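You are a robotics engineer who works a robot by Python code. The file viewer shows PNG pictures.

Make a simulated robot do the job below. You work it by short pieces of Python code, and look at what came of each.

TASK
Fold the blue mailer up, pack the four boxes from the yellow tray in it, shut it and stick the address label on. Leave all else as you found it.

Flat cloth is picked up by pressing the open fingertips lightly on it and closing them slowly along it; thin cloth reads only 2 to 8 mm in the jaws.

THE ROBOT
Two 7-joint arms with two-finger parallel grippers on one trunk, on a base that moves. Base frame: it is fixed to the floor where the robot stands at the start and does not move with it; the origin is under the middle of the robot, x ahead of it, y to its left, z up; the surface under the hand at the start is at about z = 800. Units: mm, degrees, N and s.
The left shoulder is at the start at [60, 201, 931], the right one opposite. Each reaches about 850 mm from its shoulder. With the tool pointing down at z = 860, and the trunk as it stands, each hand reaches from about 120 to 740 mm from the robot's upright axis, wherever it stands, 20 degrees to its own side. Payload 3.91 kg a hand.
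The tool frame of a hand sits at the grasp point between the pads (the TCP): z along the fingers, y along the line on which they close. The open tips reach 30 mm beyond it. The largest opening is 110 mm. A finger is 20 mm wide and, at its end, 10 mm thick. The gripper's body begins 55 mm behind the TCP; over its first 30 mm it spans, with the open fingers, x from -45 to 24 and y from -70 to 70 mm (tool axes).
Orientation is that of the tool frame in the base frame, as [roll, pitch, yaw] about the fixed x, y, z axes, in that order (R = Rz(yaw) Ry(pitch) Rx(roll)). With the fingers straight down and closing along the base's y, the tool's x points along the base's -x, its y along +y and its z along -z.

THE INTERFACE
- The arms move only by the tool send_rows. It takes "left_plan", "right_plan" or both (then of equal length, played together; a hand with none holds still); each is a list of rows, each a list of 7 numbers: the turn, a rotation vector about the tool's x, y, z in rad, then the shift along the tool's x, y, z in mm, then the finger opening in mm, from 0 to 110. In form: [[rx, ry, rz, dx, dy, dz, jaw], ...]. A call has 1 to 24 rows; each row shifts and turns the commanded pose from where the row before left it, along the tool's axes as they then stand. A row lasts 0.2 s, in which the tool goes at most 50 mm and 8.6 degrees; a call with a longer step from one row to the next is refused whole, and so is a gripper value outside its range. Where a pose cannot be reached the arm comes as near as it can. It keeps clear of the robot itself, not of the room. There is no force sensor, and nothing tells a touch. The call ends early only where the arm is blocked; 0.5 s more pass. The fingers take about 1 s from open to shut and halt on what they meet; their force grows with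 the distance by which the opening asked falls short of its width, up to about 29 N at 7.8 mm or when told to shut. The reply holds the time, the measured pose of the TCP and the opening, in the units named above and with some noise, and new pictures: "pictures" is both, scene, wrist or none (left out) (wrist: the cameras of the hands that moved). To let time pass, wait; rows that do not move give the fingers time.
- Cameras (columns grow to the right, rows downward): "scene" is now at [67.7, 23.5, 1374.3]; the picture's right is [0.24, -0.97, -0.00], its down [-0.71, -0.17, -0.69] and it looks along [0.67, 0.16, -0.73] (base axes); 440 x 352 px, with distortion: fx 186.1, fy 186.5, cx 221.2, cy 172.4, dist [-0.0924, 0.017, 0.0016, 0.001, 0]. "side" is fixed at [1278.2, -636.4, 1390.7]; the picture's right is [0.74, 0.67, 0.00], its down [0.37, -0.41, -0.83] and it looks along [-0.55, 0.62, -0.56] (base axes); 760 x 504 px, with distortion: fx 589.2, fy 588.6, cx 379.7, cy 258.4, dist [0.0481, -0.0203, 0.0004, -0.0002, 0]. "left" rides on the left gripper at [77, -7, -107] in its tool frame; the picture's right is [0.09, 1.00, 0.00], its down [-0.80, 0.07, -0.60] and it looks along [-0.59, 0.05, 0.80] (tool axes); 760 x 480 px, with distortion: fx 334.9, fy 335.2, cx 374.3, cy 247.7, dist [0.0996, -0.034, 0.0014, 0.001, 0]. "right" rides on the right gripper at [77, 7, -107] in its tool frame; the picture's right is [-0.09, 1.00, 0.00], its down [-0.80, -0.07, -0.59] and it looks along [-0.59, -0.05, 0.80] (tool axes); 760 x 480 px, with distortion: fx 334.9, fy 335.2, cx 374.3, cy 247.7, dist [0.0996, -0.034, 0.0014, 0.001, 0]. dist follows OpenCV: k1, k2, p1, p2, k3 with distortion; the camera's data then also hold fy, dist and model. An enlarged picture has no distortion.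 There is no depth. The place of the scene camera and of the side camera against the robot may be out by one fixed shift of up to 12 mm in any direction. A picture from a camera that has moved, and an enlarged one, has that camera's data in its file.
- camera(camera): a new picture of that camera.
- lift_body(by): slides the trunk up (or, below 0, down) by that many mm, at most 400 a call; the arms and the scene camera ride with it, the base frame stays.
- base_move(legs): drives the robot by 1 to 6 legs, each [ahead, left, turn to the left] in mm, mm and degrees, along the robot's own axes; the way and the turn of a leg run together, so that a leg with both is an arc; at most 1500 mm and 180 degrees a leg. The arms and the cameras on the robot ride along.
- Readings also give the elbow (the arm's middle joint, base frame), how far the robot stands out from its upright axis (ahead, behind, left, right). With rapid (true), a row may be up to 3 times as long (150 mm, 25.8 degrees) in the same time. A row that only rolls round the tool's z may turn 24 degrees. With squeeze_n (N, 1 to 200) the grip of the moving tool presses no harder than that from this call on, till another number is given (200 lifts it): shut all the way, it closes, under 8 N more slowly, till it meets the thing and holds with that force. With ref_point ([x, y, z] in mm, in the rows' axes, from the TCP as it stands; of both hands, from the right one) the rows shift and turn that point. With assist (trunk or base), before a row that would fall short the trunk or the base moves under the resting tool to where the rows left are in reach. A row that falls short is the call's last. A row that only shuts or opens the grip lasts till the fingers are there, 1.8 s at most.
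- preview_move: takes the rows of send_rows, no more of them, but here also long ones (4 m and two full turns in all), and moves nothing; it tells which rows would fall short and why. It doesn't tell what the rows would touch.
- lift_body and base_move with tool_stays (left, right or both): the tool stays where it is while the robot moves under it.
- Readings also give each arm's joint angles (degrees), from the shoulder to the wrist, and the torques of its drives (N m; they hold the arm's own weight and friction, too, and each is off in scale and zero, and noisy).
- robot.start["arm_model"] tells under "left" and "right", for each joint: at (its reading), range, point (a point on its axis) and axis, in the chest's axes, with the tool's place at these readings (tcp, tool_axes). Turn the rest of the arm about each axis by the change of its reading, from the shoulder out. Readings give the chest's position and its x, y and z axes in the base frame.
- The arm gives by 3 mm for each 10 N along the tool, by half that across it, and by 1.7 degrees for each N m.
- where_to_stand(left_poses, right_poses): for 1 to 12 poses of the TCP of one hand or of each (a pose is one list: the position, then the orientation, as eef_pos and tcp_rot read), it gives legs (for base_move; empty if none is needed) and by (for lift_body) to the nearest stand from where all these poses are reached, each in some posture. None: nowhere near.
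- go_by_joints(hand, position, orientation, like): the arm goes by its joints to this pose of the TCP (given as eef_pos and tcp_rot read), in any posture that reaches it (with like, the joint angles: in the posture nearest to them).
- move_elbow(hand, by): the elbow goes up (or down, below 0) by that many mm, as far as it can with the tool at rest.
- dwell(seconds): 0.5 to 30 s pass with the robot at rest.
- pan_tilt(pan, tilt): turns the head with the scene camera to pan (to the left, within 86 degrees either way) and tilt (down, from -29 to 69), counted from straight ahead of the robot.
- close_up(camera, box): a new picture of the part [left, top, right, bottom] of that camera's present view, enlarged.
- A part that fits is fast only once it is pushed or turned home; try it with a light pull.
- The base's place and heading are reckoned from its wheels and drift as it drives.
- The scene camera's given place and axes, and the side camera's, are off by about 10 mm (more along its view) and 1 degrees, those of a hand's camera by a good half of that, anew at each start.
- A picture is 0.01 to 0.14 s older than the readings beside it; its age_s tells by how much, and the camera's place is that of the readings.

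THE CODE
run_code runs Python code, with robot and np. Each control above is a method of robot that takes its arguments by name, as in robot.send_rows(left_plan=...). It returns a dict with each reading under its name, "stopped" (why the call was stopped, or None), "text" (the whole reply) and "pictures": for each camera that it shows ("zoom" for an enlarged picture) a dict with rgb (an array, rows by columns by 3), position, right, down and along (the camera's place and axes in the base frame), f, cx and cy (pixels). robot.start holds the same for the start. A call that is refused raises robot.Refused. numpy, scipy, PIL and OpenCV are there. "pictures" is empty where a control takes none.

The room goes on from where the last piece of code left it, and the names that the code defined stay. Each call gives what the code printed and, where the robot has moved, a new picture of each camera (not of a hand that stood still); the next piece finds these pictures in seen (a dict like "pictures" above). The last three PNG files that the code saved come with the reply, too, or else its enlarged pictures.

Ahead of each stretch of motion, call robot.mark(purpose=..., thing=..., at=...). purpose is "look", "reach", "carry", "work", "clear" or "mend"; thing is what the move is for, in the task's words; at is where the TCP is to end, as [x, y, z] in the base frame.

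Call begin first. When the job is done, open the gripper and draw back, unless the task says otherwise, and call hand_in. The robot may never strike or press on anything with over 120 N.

Request:
begin()

```text
The code runs in /workdir/runs/start0.
time: 0.0
left_eef_pos: [408.2, 180.3, 1070.2]
left_tcp_rot: [179.9, -0.1, -179.9]
left_gripper_width: 109.9
left_joint angles: [-19.2, 10.4, 3.1, 82.7, -19.1, 94.5, 22.0]
left_joint torques: [-3.09, -7.39, 2.0, -5.75, 0.02, 0.08, 0.03]
left_elbow: [120.0, 300.2, 1250.1]
right_eef_pos: [401.8, -193.6, 1088.8]
right_tcp_rot: [-179.9, 0.1, -179.9]
right_gripper_width: 109.9
right_joint angles: [-11.5, 9.2, 11.7, 80.1, -20.5, 98.5, 21.6]
right_joint torques: [-2.37, -6.38, 2.22, -6.43, 0.01, 0.06, 0.16]
right_elbow: [111.2, -306.6, 1247.0]
trunk travel left (down, up): [-375.0, 215.0]
robot x, y, heading: [-2.2, 1.4, -0.2]
stands out: [456.0, 287.0, 370.0, 380.0]
chest position: [0.4, 0.1, 931.5]
chest axes: [[1.0, 0.0, -0.0014], [0.0, 1.0, 0.0], [0.0014, 0.0, 1.0]]
head pan, tilt: [13.8, 46.6]
at 0 s; pictures: scene, right, left, side
```

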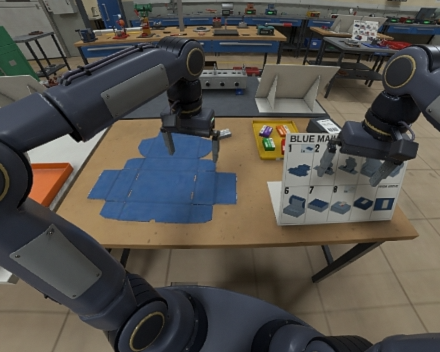

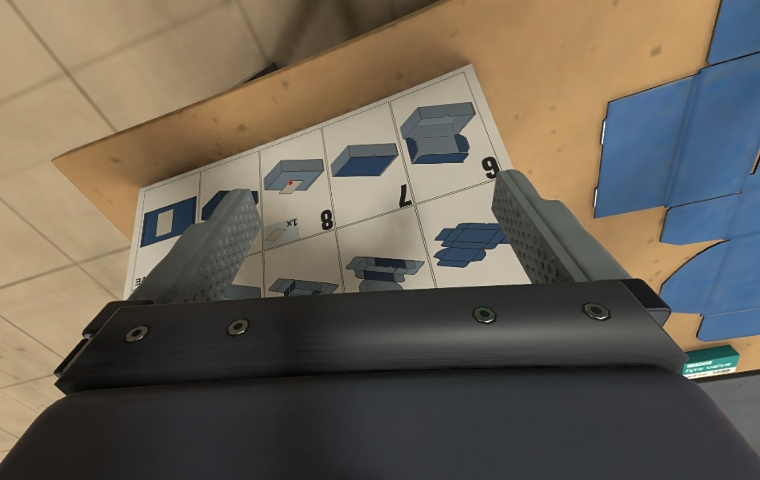

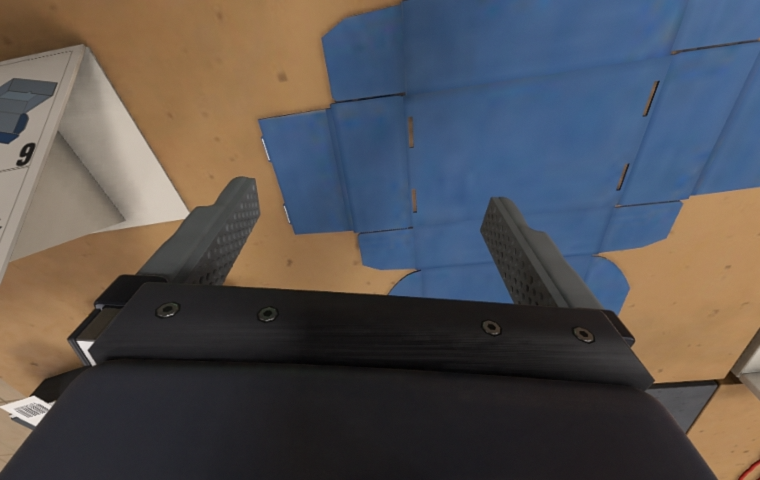

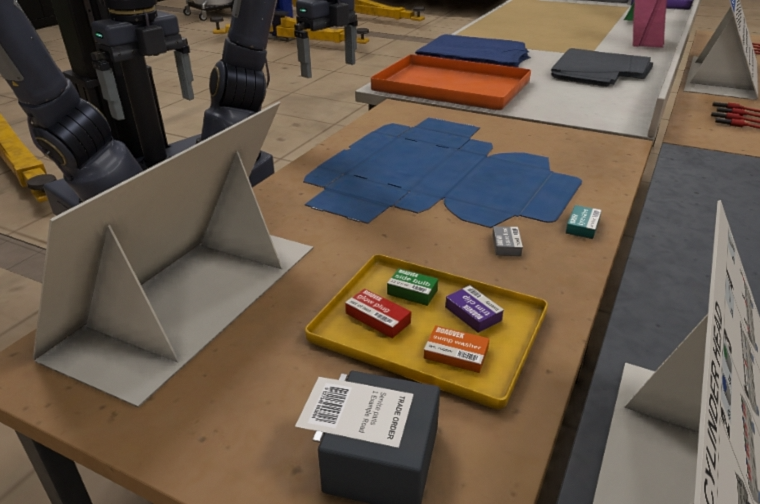

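```python
from PIL import Image
import cv2
print(robot.start.keys())
print(robot.start['text'])
print(robot.start['arm_model'])
for k,v in robot.start['pictures'].items():
    print(k,{a:(b if a!='rgb' else b.shape) for a,b in v.items()})
r=robot.close_up(camera='scene',box=[270,120,410,232])
Image.fromarray(r['pictures']['zoom']['rgb']).save('a.png')
print({a:(b if a!='rgb' else b.shape) for a,b in r['pictures']['zoom'].items()})
r=robot.close_up(camera='right',box=[120,50,520,310])
Image.fromarray(r['pictures']['zoom']['rgb']).rotate(180).save('b.png')
r=robot.close_up(camera='scene',box=[80,110,250,240])
Image.fromarray(r['pictures']['zoom']['rgb']).save('c.png')
```

```text
dict_keys(['stopped', 'text', 'time', 'left_eef_pos', 'left_tcp_rot', 'left_gripper_width', 'left_joint angles', 'left_joint torques', 'left_elbow', 'right_eef_pos', 'right_tcp_rot', 'right_gripper_width', 'right_joint angles', 'right_joint torques', 'right_elbow', 'trunk travel left (down, up)', 'robot x, y, heading', 'stands out', 'chest position', 'chest axes', 'head pan, tilt', 'pictures', 'arm_model'])
time: 0.0
left_eef_pos: [408.2, 180.3, 1070.2]
left_tcp_rot: [179.9, -0.1, -179.9]
left_gripper_width: 109.9
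left_joint angles: [-19.2, 10.4, 3.1, 82.7, -19.1, 94.5, 22.0]
left_joint torques: [-3.09, -7.39, 2.0, -5.75, 0.02, 0.08, 0.03]
left_elbow: [120.0, 300.2, 1250.1]
right_eef_pos: [401.8, -193.6, 1088.8]
right_tcp_rot: [-179.9, 0.1, -179.9]
right_gripper_width: 109.9
right_joint angles: [-11.5, 9.2, 11.7, 80.1, -20.5, 98.5, 21.6]
right_joint torques: [-2.37, -6.38, 2.22, -6.43, 0.01, 0.06, 0.16]
right_elbow: [111.2, -306.6, 1247.0]
trunk travel left (down, up): [-375.0, 215.0]
robot x, y, heading: [-2.2, 1.4, -0.2]
stands out: [456.0, 287.0, 370.0, 380.0]
chest position: [0.4, 0.1, 931.5]
chest axes: [[1.0, 0.0, -0.0014], [0.0, 1.0, 0.0], [0.0014, 0.0, 1.0]]
head pan, tilt: [13.8, 46.6]
{'left': {'at': [-19.15, 10.39, 3.11, 82.69, -19.14, 94.54, 22.0], 'range': [[-129.0, 129.0], [-84.0, 118.0], [-147.0, 147.0], [2.0, 152.0], [-164.0, 164.0], [-115.0, 115.0], [-172.0, 172.0]], 'point': [[58.9, 146.2, -150.9], [58.7, 201.4, 0.3], [75.8, 230.0, 96.1], [115.8, 296.7, 319.5], [208.1, 259.4, 327.6], [404.2, 180.2, 344.7], [404.3, 180.2, 274.7]], 'axis': [[-0.0013, 0.3429, 0.9394], [0.3285, 0.8874, -0.3235], [-0.169, -0.2818, -0.9445], [0.3784, 0.8663, -0.3261], [-0.9242, 0.3733, -0.0808], [0.3745, 0.9272, 0.0007], [-0.0018, 0.0, 1.0]], 'slides': [False, False, False, False, False, False, False], 'tcp': [404.5, 180.2, 139.7], 'tool_axes': [[-1.0, -0.0001, -0.0018], [-0.0001, 1.0, 0.0], [0.0018, 0.0, -1.0]]}, 'right': {'at': [-11.53, 9.23, 11.71, 80.12, -20.48, 98.48, 21.56], 'range': [[-129.0, 129.0], [-84.0, 118.0], [-147.0, 147.0], [2.0, 152.0], [-164.0, 164.0], [-115.0, 115.0], [-172.0, 172.0]], 'point': [[58.9, -146.2, -150.9], [58.7, -201.4, 0.3], [74.5, -232.6, 95.5], [111.4, -305.6, 317.5], [203.2, -269.4, 332.4], [398.3, -192.3, 364.1], [398.5, -192.3, 294.1]], 'axis': [[0.0013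, 0.3429, -0.9394], [-0.2003, 0.9204, 0.3357], [0.1559, -0.3083, 0.9384], [-0.3925, 0.8525, 0.3453], [0.9198, 0.363, 0.1493], [-0.367, 0.9302, -0.0007], [0.002, 0.0001, -1.0]], 'slides': [False, False, False, False, False, False, False], 'tcp': [398.8, -192.3, 159.1], 'tool_axes': [[-1.0, 0.0005, -0.002], [0.0005, 1.0, 0.0001], [0.002, 0.0001, -1.0]]}}
scene {'position': array([  67.7,   23.5, 1374.3]), 'right': array([ 2.387e-01, -9.711e-01, -4.000e-04]), 'down': array([-0.7068, -0.1735, -0.6858]), 'along': array([ 0.6659,  0.164 , -0.7278]), 'f': 186.1, 'cx': 221.2, 'cy': 172.4, 'fy': 186.5, 'dist': array([-0.0924,  0.017 ,  0.0016,  0.001 ,  0.    ]), 'model': 'radial', 'age_s': 0.093, 'rgb': (352, 440, 3)}
right {'position': array([ 324.4, -186.6, 1196.5]), 'right': array([8.860e-02, 9.961e-01, 7.000e-04]), 'down': array([ 0.801 , -0.0716,  0.5943]), 'along': array([ 0.5921, -0.0521, -0.8042]), 'f': 334.9, 'cx': 374.3, 'cy': 247.7, 'fy': 335.2, 'dist': array([ 0.0996, -0.034 ,  0.0014,  0.001 ,  0.    ]), 'model': 'radial', 'age_s': 0.106, 'rgb': (480, 760, 3)}
left {'position': array([ 330.7,  172.8, 1175.4]), 'right': array([-8.89e-02,  9.96e-01, -6.00e-04]), 'down': array([0.8015, 0.0719, 0.5937]), 'along': array([ 0.5914,  0.0523, -0.8047]), 'f': 334.9, 'cx': 374.3, 'cy': 247.7, 'fy': 335.2, 'dist': array([ 0.0996, -0.034 ,  0.0014,  0.001 ,  0.    ]), 'model': 'radial', 'age_s': 0.099, 'rgb': (480, 760, 3)}
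side {'position': array([1278.2, -636.4, 1390.7]), 'right': array([0.7449, 0.6672, 0.    ]), 'down': array([ 0.371 , -0.4142, -0.8311]), 'along': array([-0.5545,  0.6191, -0.5561]), 'f': 589.2, 'cx': 379.7, 'cy': 258.4, 'fy': 588.6, 'dist': array([ 0.0481, -0.0203,  0.0004, -0.0002,  0.    ]), 'model': 'radial', 'age_s': 0.091, 'rgb': (504, 760, 3)}
{'position': array([  67.7,   23.5, 1374.3]), 'right': array([ 2.387e-01, -9.711e-01, -4.000e-04]), 'down': array([-0.7068, -0.1735, -0.6858]), 'along': array([ 0.6659,  0.164 , -0.7278]), 'f': 516.1, 'cx': -136.1, 'cy': 165.7, 'age_s': 0.093, 'rgb': (351, 440, 3)}
at 0 s; pictures: a.png, b.png, c.png
```

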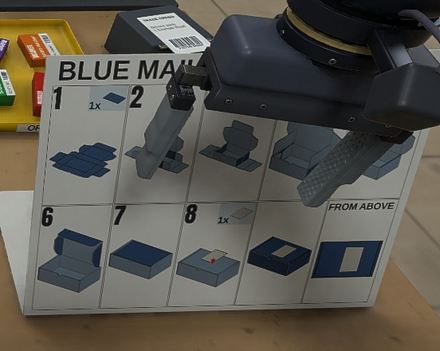

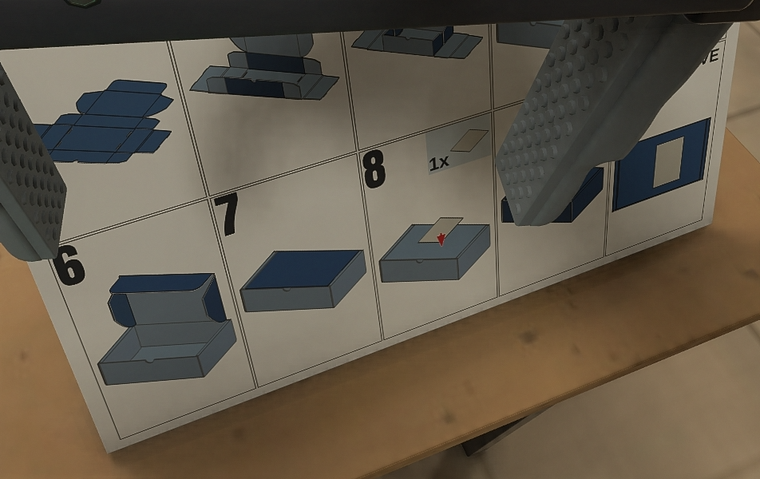

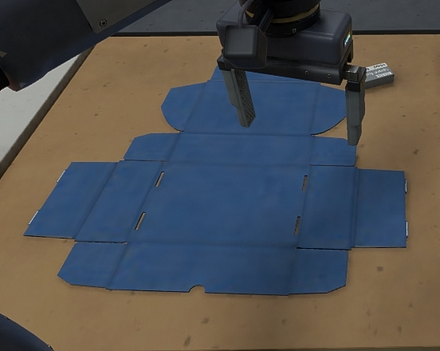

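```python
def zoom(cam,box,fn=None,rot=0,scale=1):
    r=robot.close_up(camera=cam,box=[int(b) for b in box])
    p=r['pictures']['zoom']
    im=Image.fromarray(p['rgb'])
    if rot: im=im.rotate(rot)
    if scale!=1: im=im.resize((int(im.width*scale),int(im.height*scale)),Image.LANCZOS)
    if fn: im.save(fn)
    return p
zoom('scene',[280,140,350,196],'a.png',scale=2)
zoom('scene',[335,140,405,196],'b.png',scale=2)
zoom('right',[240,210,520,310],'c.png',180,1.5)
```

```text
at 0 s; pictures: a.png, b.png, c.png
```

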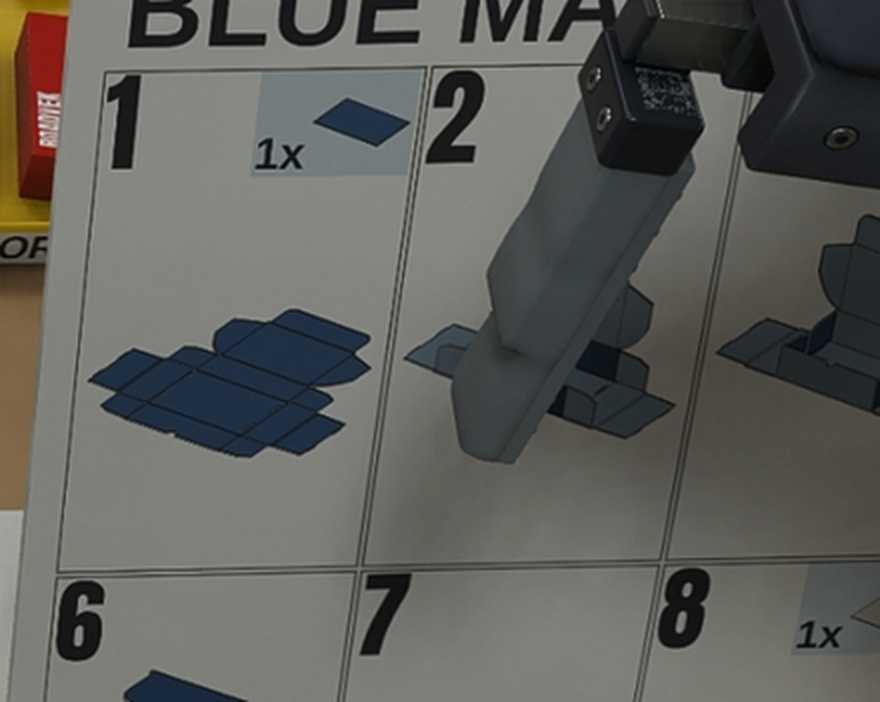

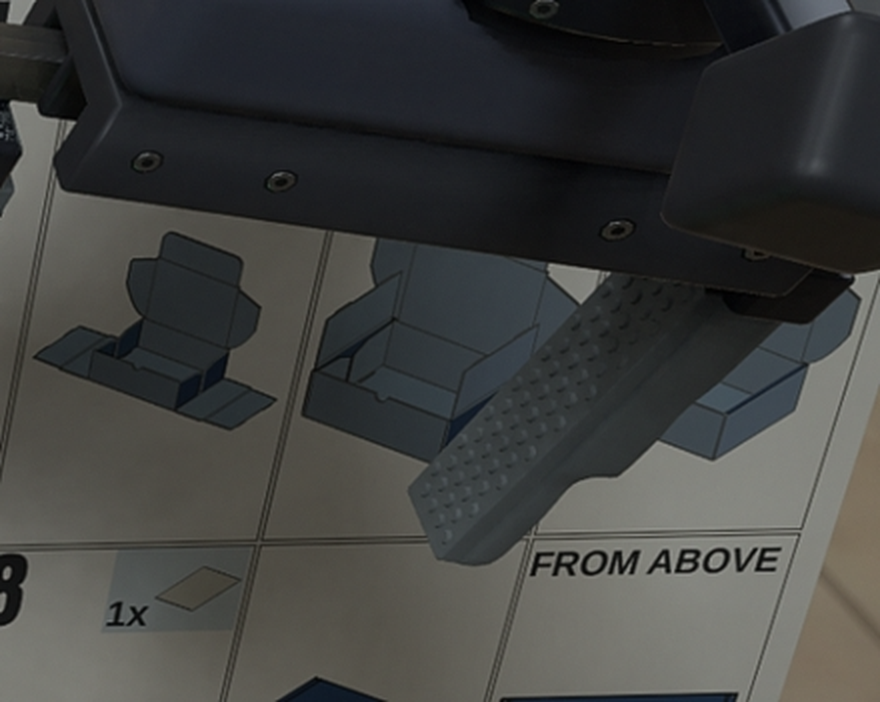

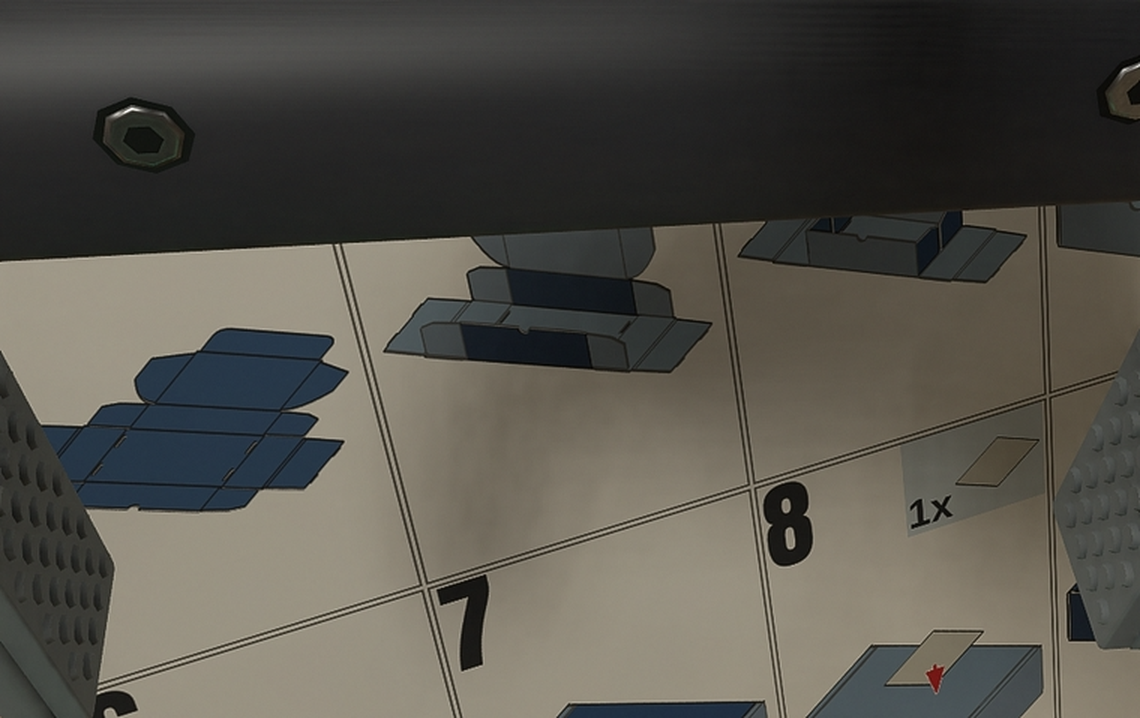

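```python
Z={}
Z['side']=zoom('side',[290,100,610,260],'a.png',scale=2)
Z['scene']=zoom('scene',[80,115,245,235],'b.png',scale=3)
Z['left']=robot.camera(camera='left')['pictures']['left']
Image.fromarray(Z['left']['rgb']).resize((1520,960),Image.LANCZOS).save('c.png')
for k,p in Z.items(): print(k,{a:(b if a!='rgb' else b.shape) for a,b in p.items()})
```

```text
side {'position': array([1278.2, -636.4, 1390.7]), 'right': array([0.7449, 0.6672, 0.    ]), 'down': array([ 0.371 , -0.4142, -0.8311]), 'along': array([-0.5545,  0.6191, -0.5561]), 'f': 1406.7, 'cx': 213.7, 'cy': 438.8, 'age_s': 0.091, 'rgb': (505, 760, 3)}
scene {'position': array([  67.7,   23.5, 1374.3]), 'right': array([ 2.387e-01, -9.711e-01, -4.000e-04]), 'down': array([-0.7068, -0.1735, -0.6858]), 'along': array([ 0.6659,  0.164 , -0.7278]), 'f': 468.1, 'cx': 379.4, 'cy': 169.0, 'age_s': 0.093, 'rgb': (351, 440, 3)}
left {'position': array([ 330.7,  172.8, 1175.4]), 'right': array([-8.89e-02,  9.96e-01, -6.00e-04]), 'down': array([0.8015, 0.0719, 0.5937]), 'along': array([ 0.5914,  0.0523, -0.8047]), 'f': 334.9, 'cx': 374.3, 'cy': 247.7, 'fy': 335.2, 'dist': array([ 0.0996, -0.034 ,  0.0014,  0.001 ,  0.    ]), 'model': 'radial', 'age_s': 0.099, 'rgb': (480, 760, 3)}
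at 0 s; pictures: a.png, b.png, c.png
```

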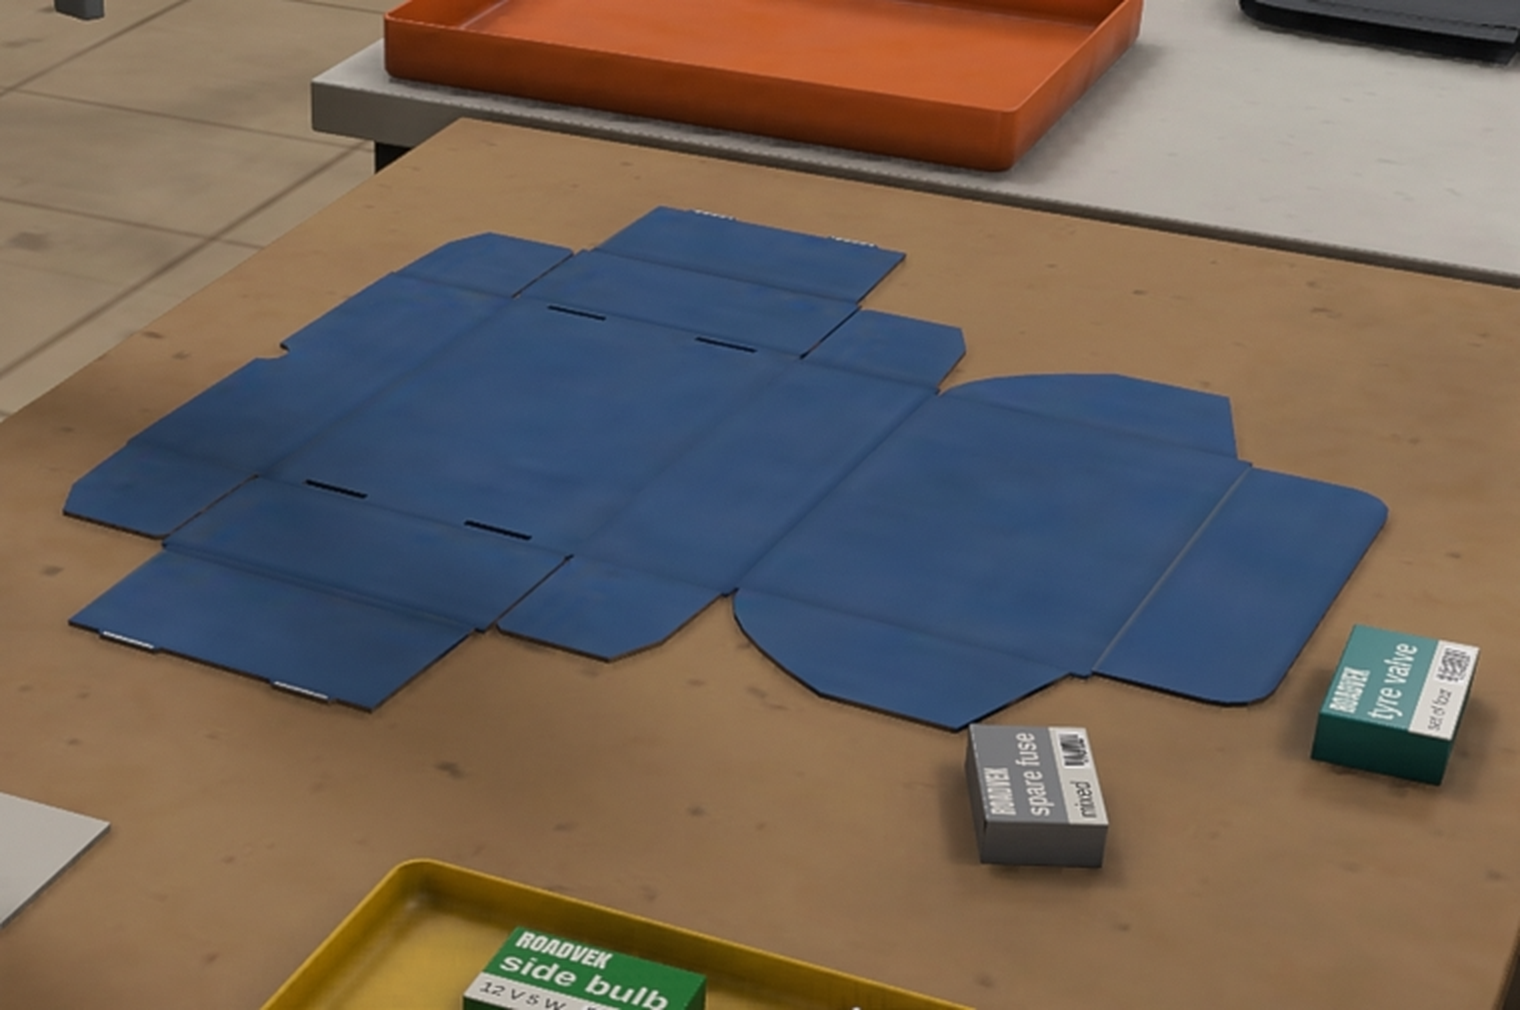

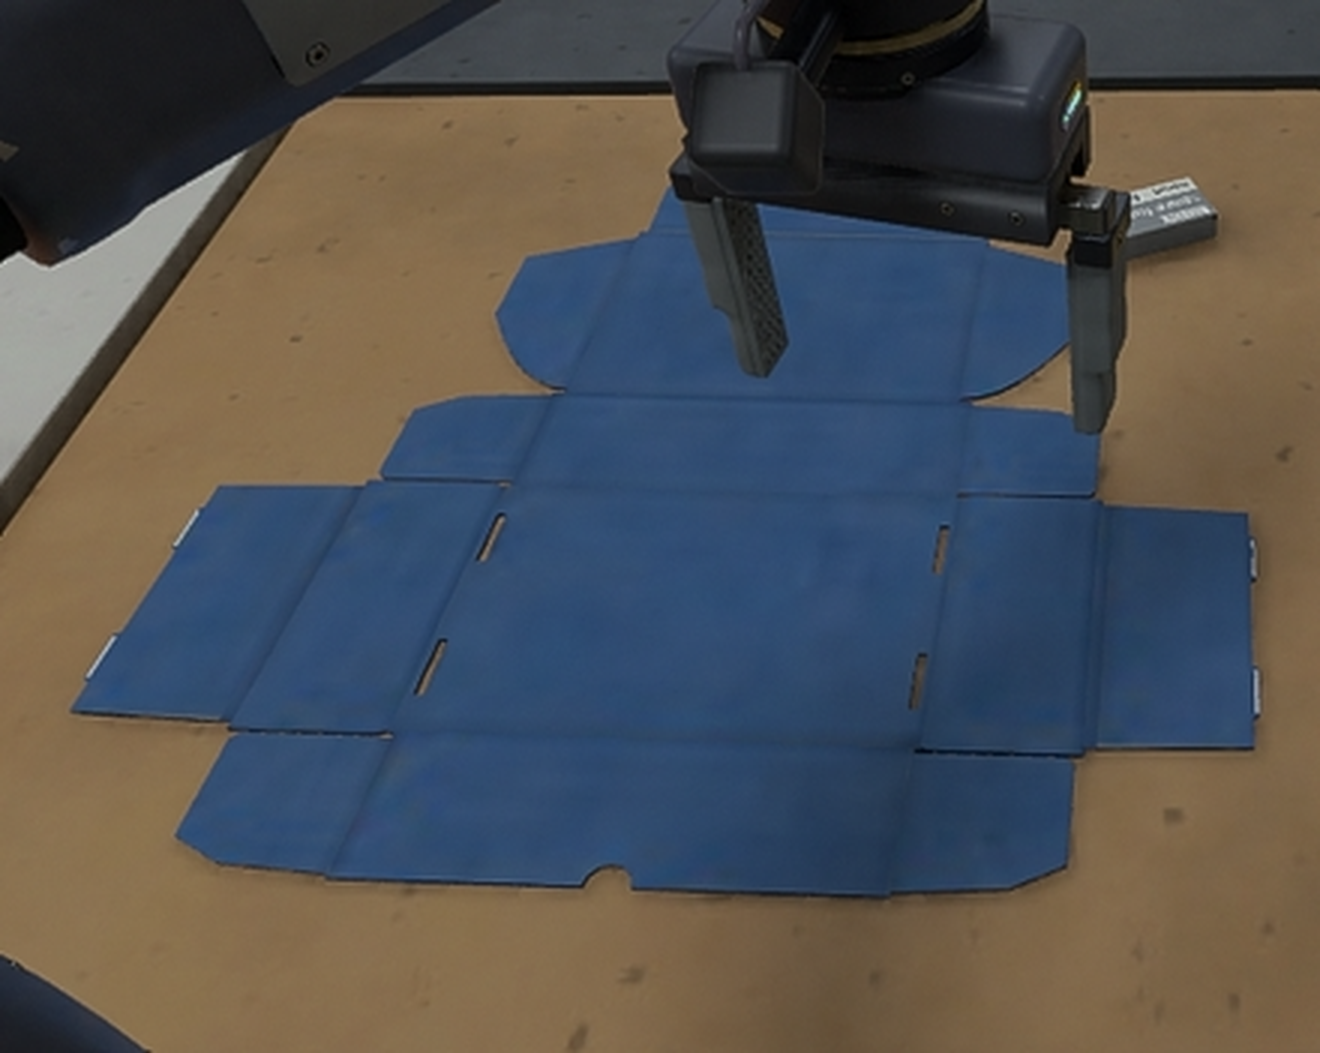

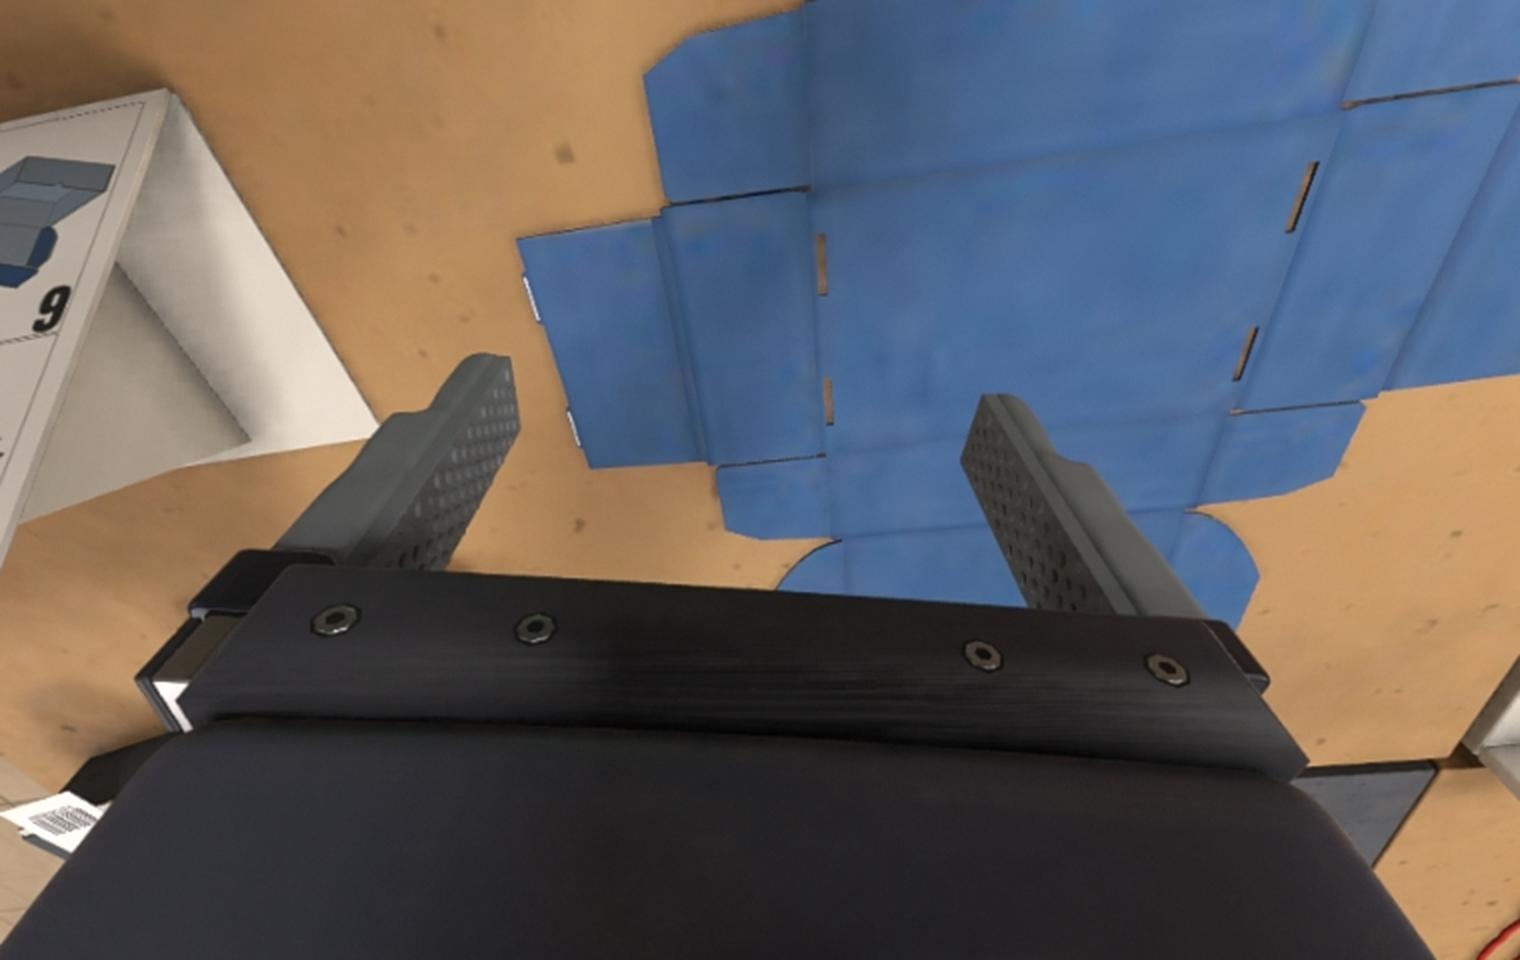

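```python
from scipy.spatial.transform import Rotation as Rot
from scipy.optimize import least_squares
np.set_printoptions(precision=1,suppress=True,linewidth=160)
def camR(p):
    R=np.array([p['right'],p['down'],p['along']],float)
    u,s,vt=np.linalg.svd(R); return u@vt
def proj(p,P):
    P=np.atleast_2d(np.array(P,float))
    Q=(P-p['position'])@camR(p).T
    x=Q[:,0]/Q[:,2]; y=Q[:,1]/Q[:,2]
    if 'dist' in p:
        k1,k2,p1,p2,k3=p['dist']; r2=x*x+y*y
        d=1+k1*r2+k2*r2**2+k3*r2**3
        x,y=x*d+2*p1*x*y+p2*(r2+2*x*x), y*d+p1*(r2+2*y*y)+2*p2*x*y
    return np.c_[x*p['f']+p['cx'],y*p.get('fy',p['f'])+p['cy']]
def ray(p,uv):
    uv=np.atleast_2d(np.array(uv,float))
    K=np.array([[p['f'],0,p['cx']],[0,p.get('fy',p['f']),p['cy']],[0,0,1]])
    n=cv2.undistortPointsIter(uv.reshape(-1,1,2),K,np.array(p.get('dist',np.zeros(5)),float),None,None,(3,50,1e-9)).reshape(-1,2)
    d=np.c_[n,np.ones(len(n))]@camR(p)
    return d/np.linalg.norm(d,axis=1)[:,None]
def onz(p,uv,z):
    d=ray(p,uv); t=(z-p['position'][2])/d[:,2]
    return p['position']+d*t[:,None]
def us(uv,s): return (np.array(uv,float)+0.5)/s-0.5
def tri(obs):
    A=np.zeros((3,3));b=np.zeros(3)
    for p,uv in obs:
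        d=ray(p,uv)[0]; M=np.eye(3)-np.outer(d,d); A+=M; b+=M@p['position']
    X=np.linalg.solve(A,b)
    return X,[np.linalg.norm(np.cross(X-p['position'],ray(p,uv)[0])) for p,uv in obs]
pts={ # side, scene, left
'slotRn_n':((306,482),(913,708),(821,235)),
'slotRn_f':((366,496),(922,654),(823,295)),
'slotRf_n':((465,522),(937,573),(827,379)),
'slotRf_f':((531,537),(944,525),(830,425)),
'slotLn_n':((548,307),(420,695),(1315,162)),
'slotLn_f':((605,318),(443,640),(1290,232)),
'slotLf_n':((696,339),(480,562),(1255,327)),
'slotLf_f':((756,350),(501,513),(1237,380)),
'innerR_n':((69,622),(1254,747),(516,239)),
'innerR_f':((371,708),(1248,514),(590,468)),
'cornRn':((259,476),(916,750),(809,188)),
'cornRf':((571,556),(958,494),(826,456)),
'cornLn':((513,297),(392,735),(1344,105)),
'cornLf':((802,356),(511,485),(1231,412)),
}
for k,(a,b,c) in pts.items():
    obs=[(Z['side'],us(a,2)),(Z['scene'],us(b,3)),(Z['left'],us(c,2))]
    X,e=tri(obs)
    print(k,X,np.array(e),[onz(p,uv,803)[0][:2] for p,uv in obs])
```

```text
slotRn_n [429.1 223.1 808.1] [1.6 3.1 4.1] [array([422.9, 231.6]), array([432.3, 228.2]), array([429.6, 219.7])]
slotRn_f [460.7 229.8 808.5] [2.1 3.2 4.9] [array([454.4, 239.7]), array([464.9, 235.2]), array([461.1, 225.8])]
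slotRf_n [512.5 240.5 808.1] [2.4 3.3 5.4] [array([507. , 250.3]), array([518.1, 246. ]), array([511.9, 236.4])]
slotRf_f [545.1 248.  808.3] [2.9 3.7 6.4] [array([539.6, 259.1]), array([552.2, 253.9]), array([543.7, 243.5])]
slotLn_n [379.6 459.2 806.9] [3.7 5.5 8.6] [array([370.9, 473.6]), array([381.3, 468.7]), array([379.9, 451.3])]
slotLn_f [412.  466.9 807. ] [4.  5.9 9.3] [array([403.4, 482.3]), array([414.7, 477.3]), array([411.7, 458.2])]
slotLf_n [463.4 478.3 806. ] [4.2 5.8 9.6] [array([456.8, 492.2]), array([466.8, 488.1]), array([461.8, 468.4])]
slotLf_f [496.5 485.6 806.9] [ 4.4  6.1 10.2] [array([489. , 501.5]), array([501.9, 496.7]), array([493.8, 475.8])]
innerR_n [446.6  59.9 806.3] [0.6 1.1 0.7] [array([442.3,  62.9]), array([450. ,  60.8]), array([447. ,  58.9])]
innerR_f [593.1  91.1 806.4] [1.6 3.  4.2] [array([590.4,  96.3]), array([600.4,  92.3]), array([590.8,  89.2])]
cornRn [407.3 213.6 807.6] [1.6 3.1 4.1] [array([401.6, 221.4]), array([409.5, 218.3]), array([407.7, 210. ])]
cornRf [569.2 248.6 807.2] [2.  4.  5.8] [array([565.3, 256.7]), array([576.6, 254.1]), array([567.2, 244.7])]
cornLn [355.7 458.6 806.4] [3.5 5.9 8.8] [array([347.8, 471.7]), array([357. , 468.2]), array([356.3, 450.1])]
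cornLf [518.4 494.  806. ] [ 5.7  4.9 10.3] [array([511.4, 511.2]), array([522.8, 503. ]), array([514.7, 483.3])]
at 0 s; pictures: none, as the robot has not moved
```

```python
zoom('side',[295,160,422,244],'a.png',scale=2)
zoom('side',[420,160,547,244],'b.png',scale=2)
zoom('side',[70,10,220,140],'c.png',scale=1.5)
```

```text
at 0 s; pictures: a.png, b.png, c.png
```

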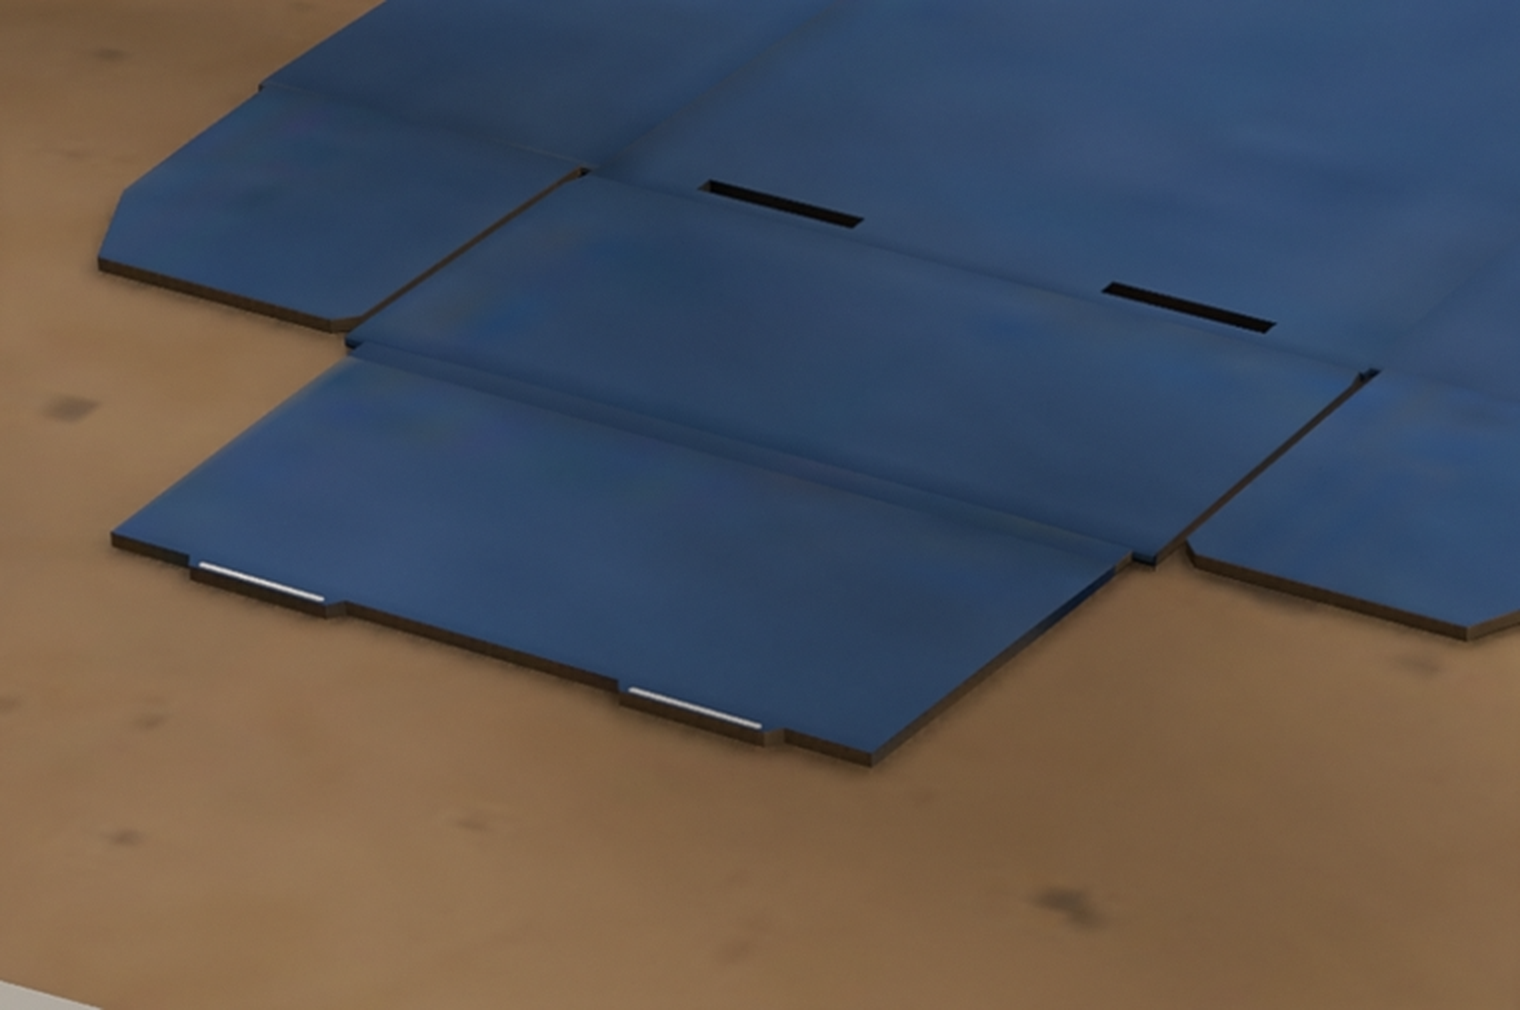

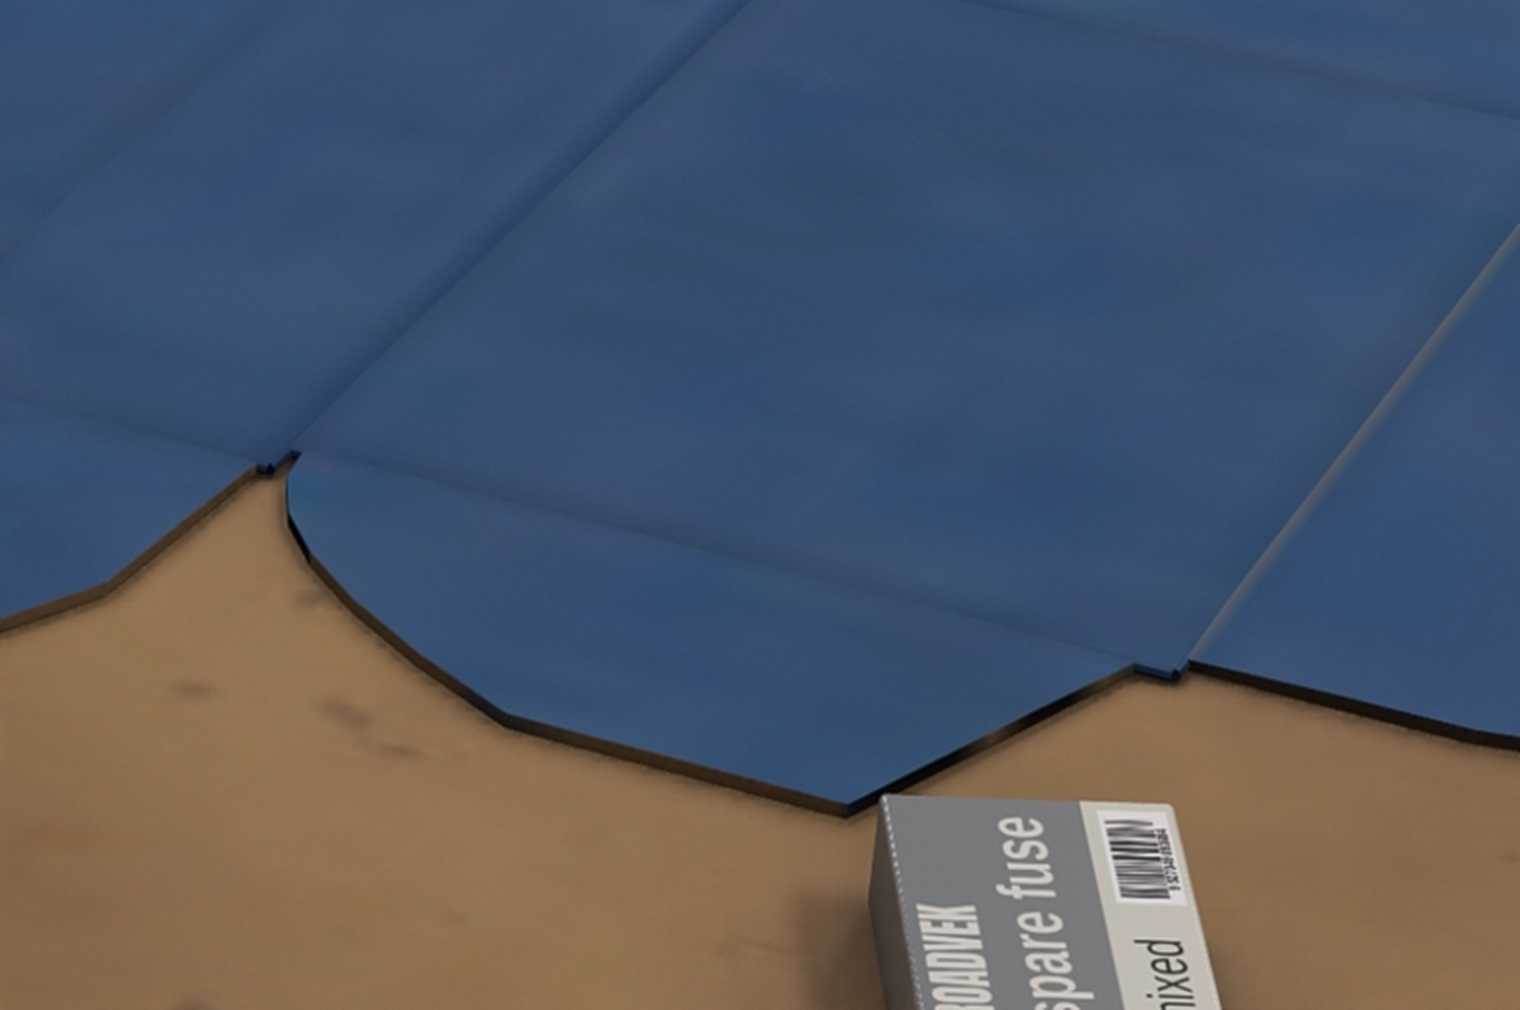

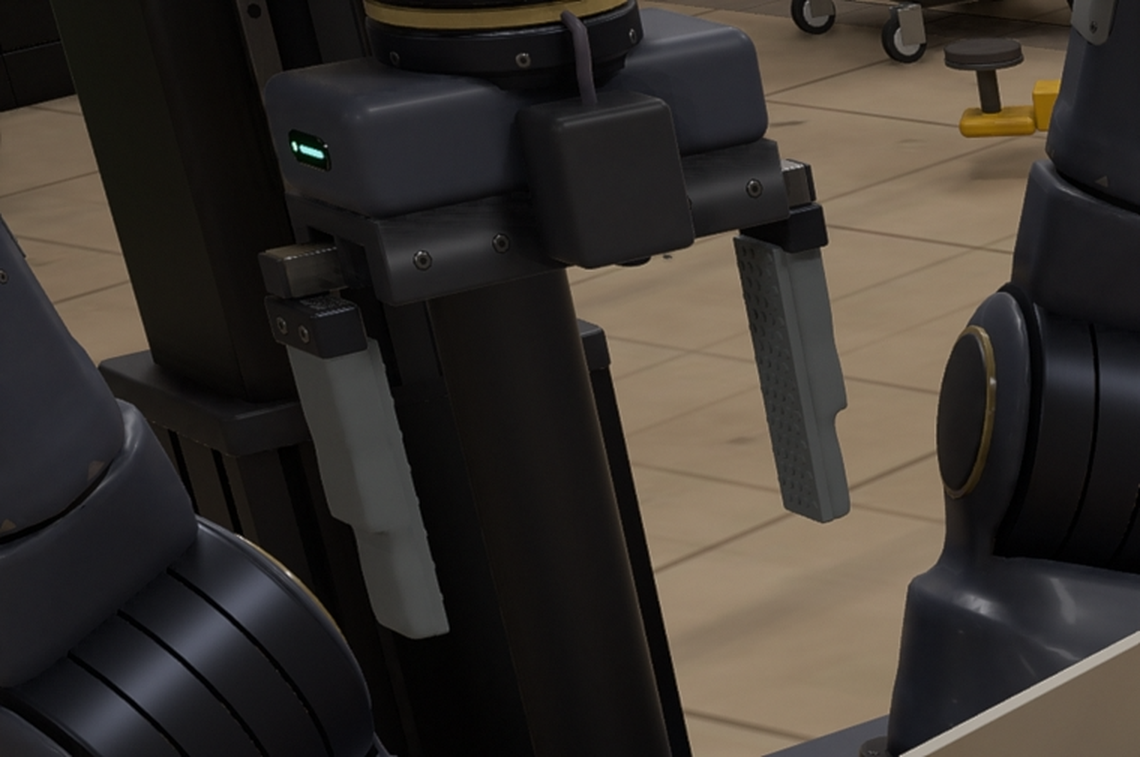

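```python
zoom('scene',[160,180,234,239],'a.png',scale=3)
zoom('scene',[84,175,158,234],'b.png',scale=3)
zoom('scene',[155,105,229,170],'c.png',scale=3)
```

```text
at 0 s; pictures: a.png, b.png, c.png
```

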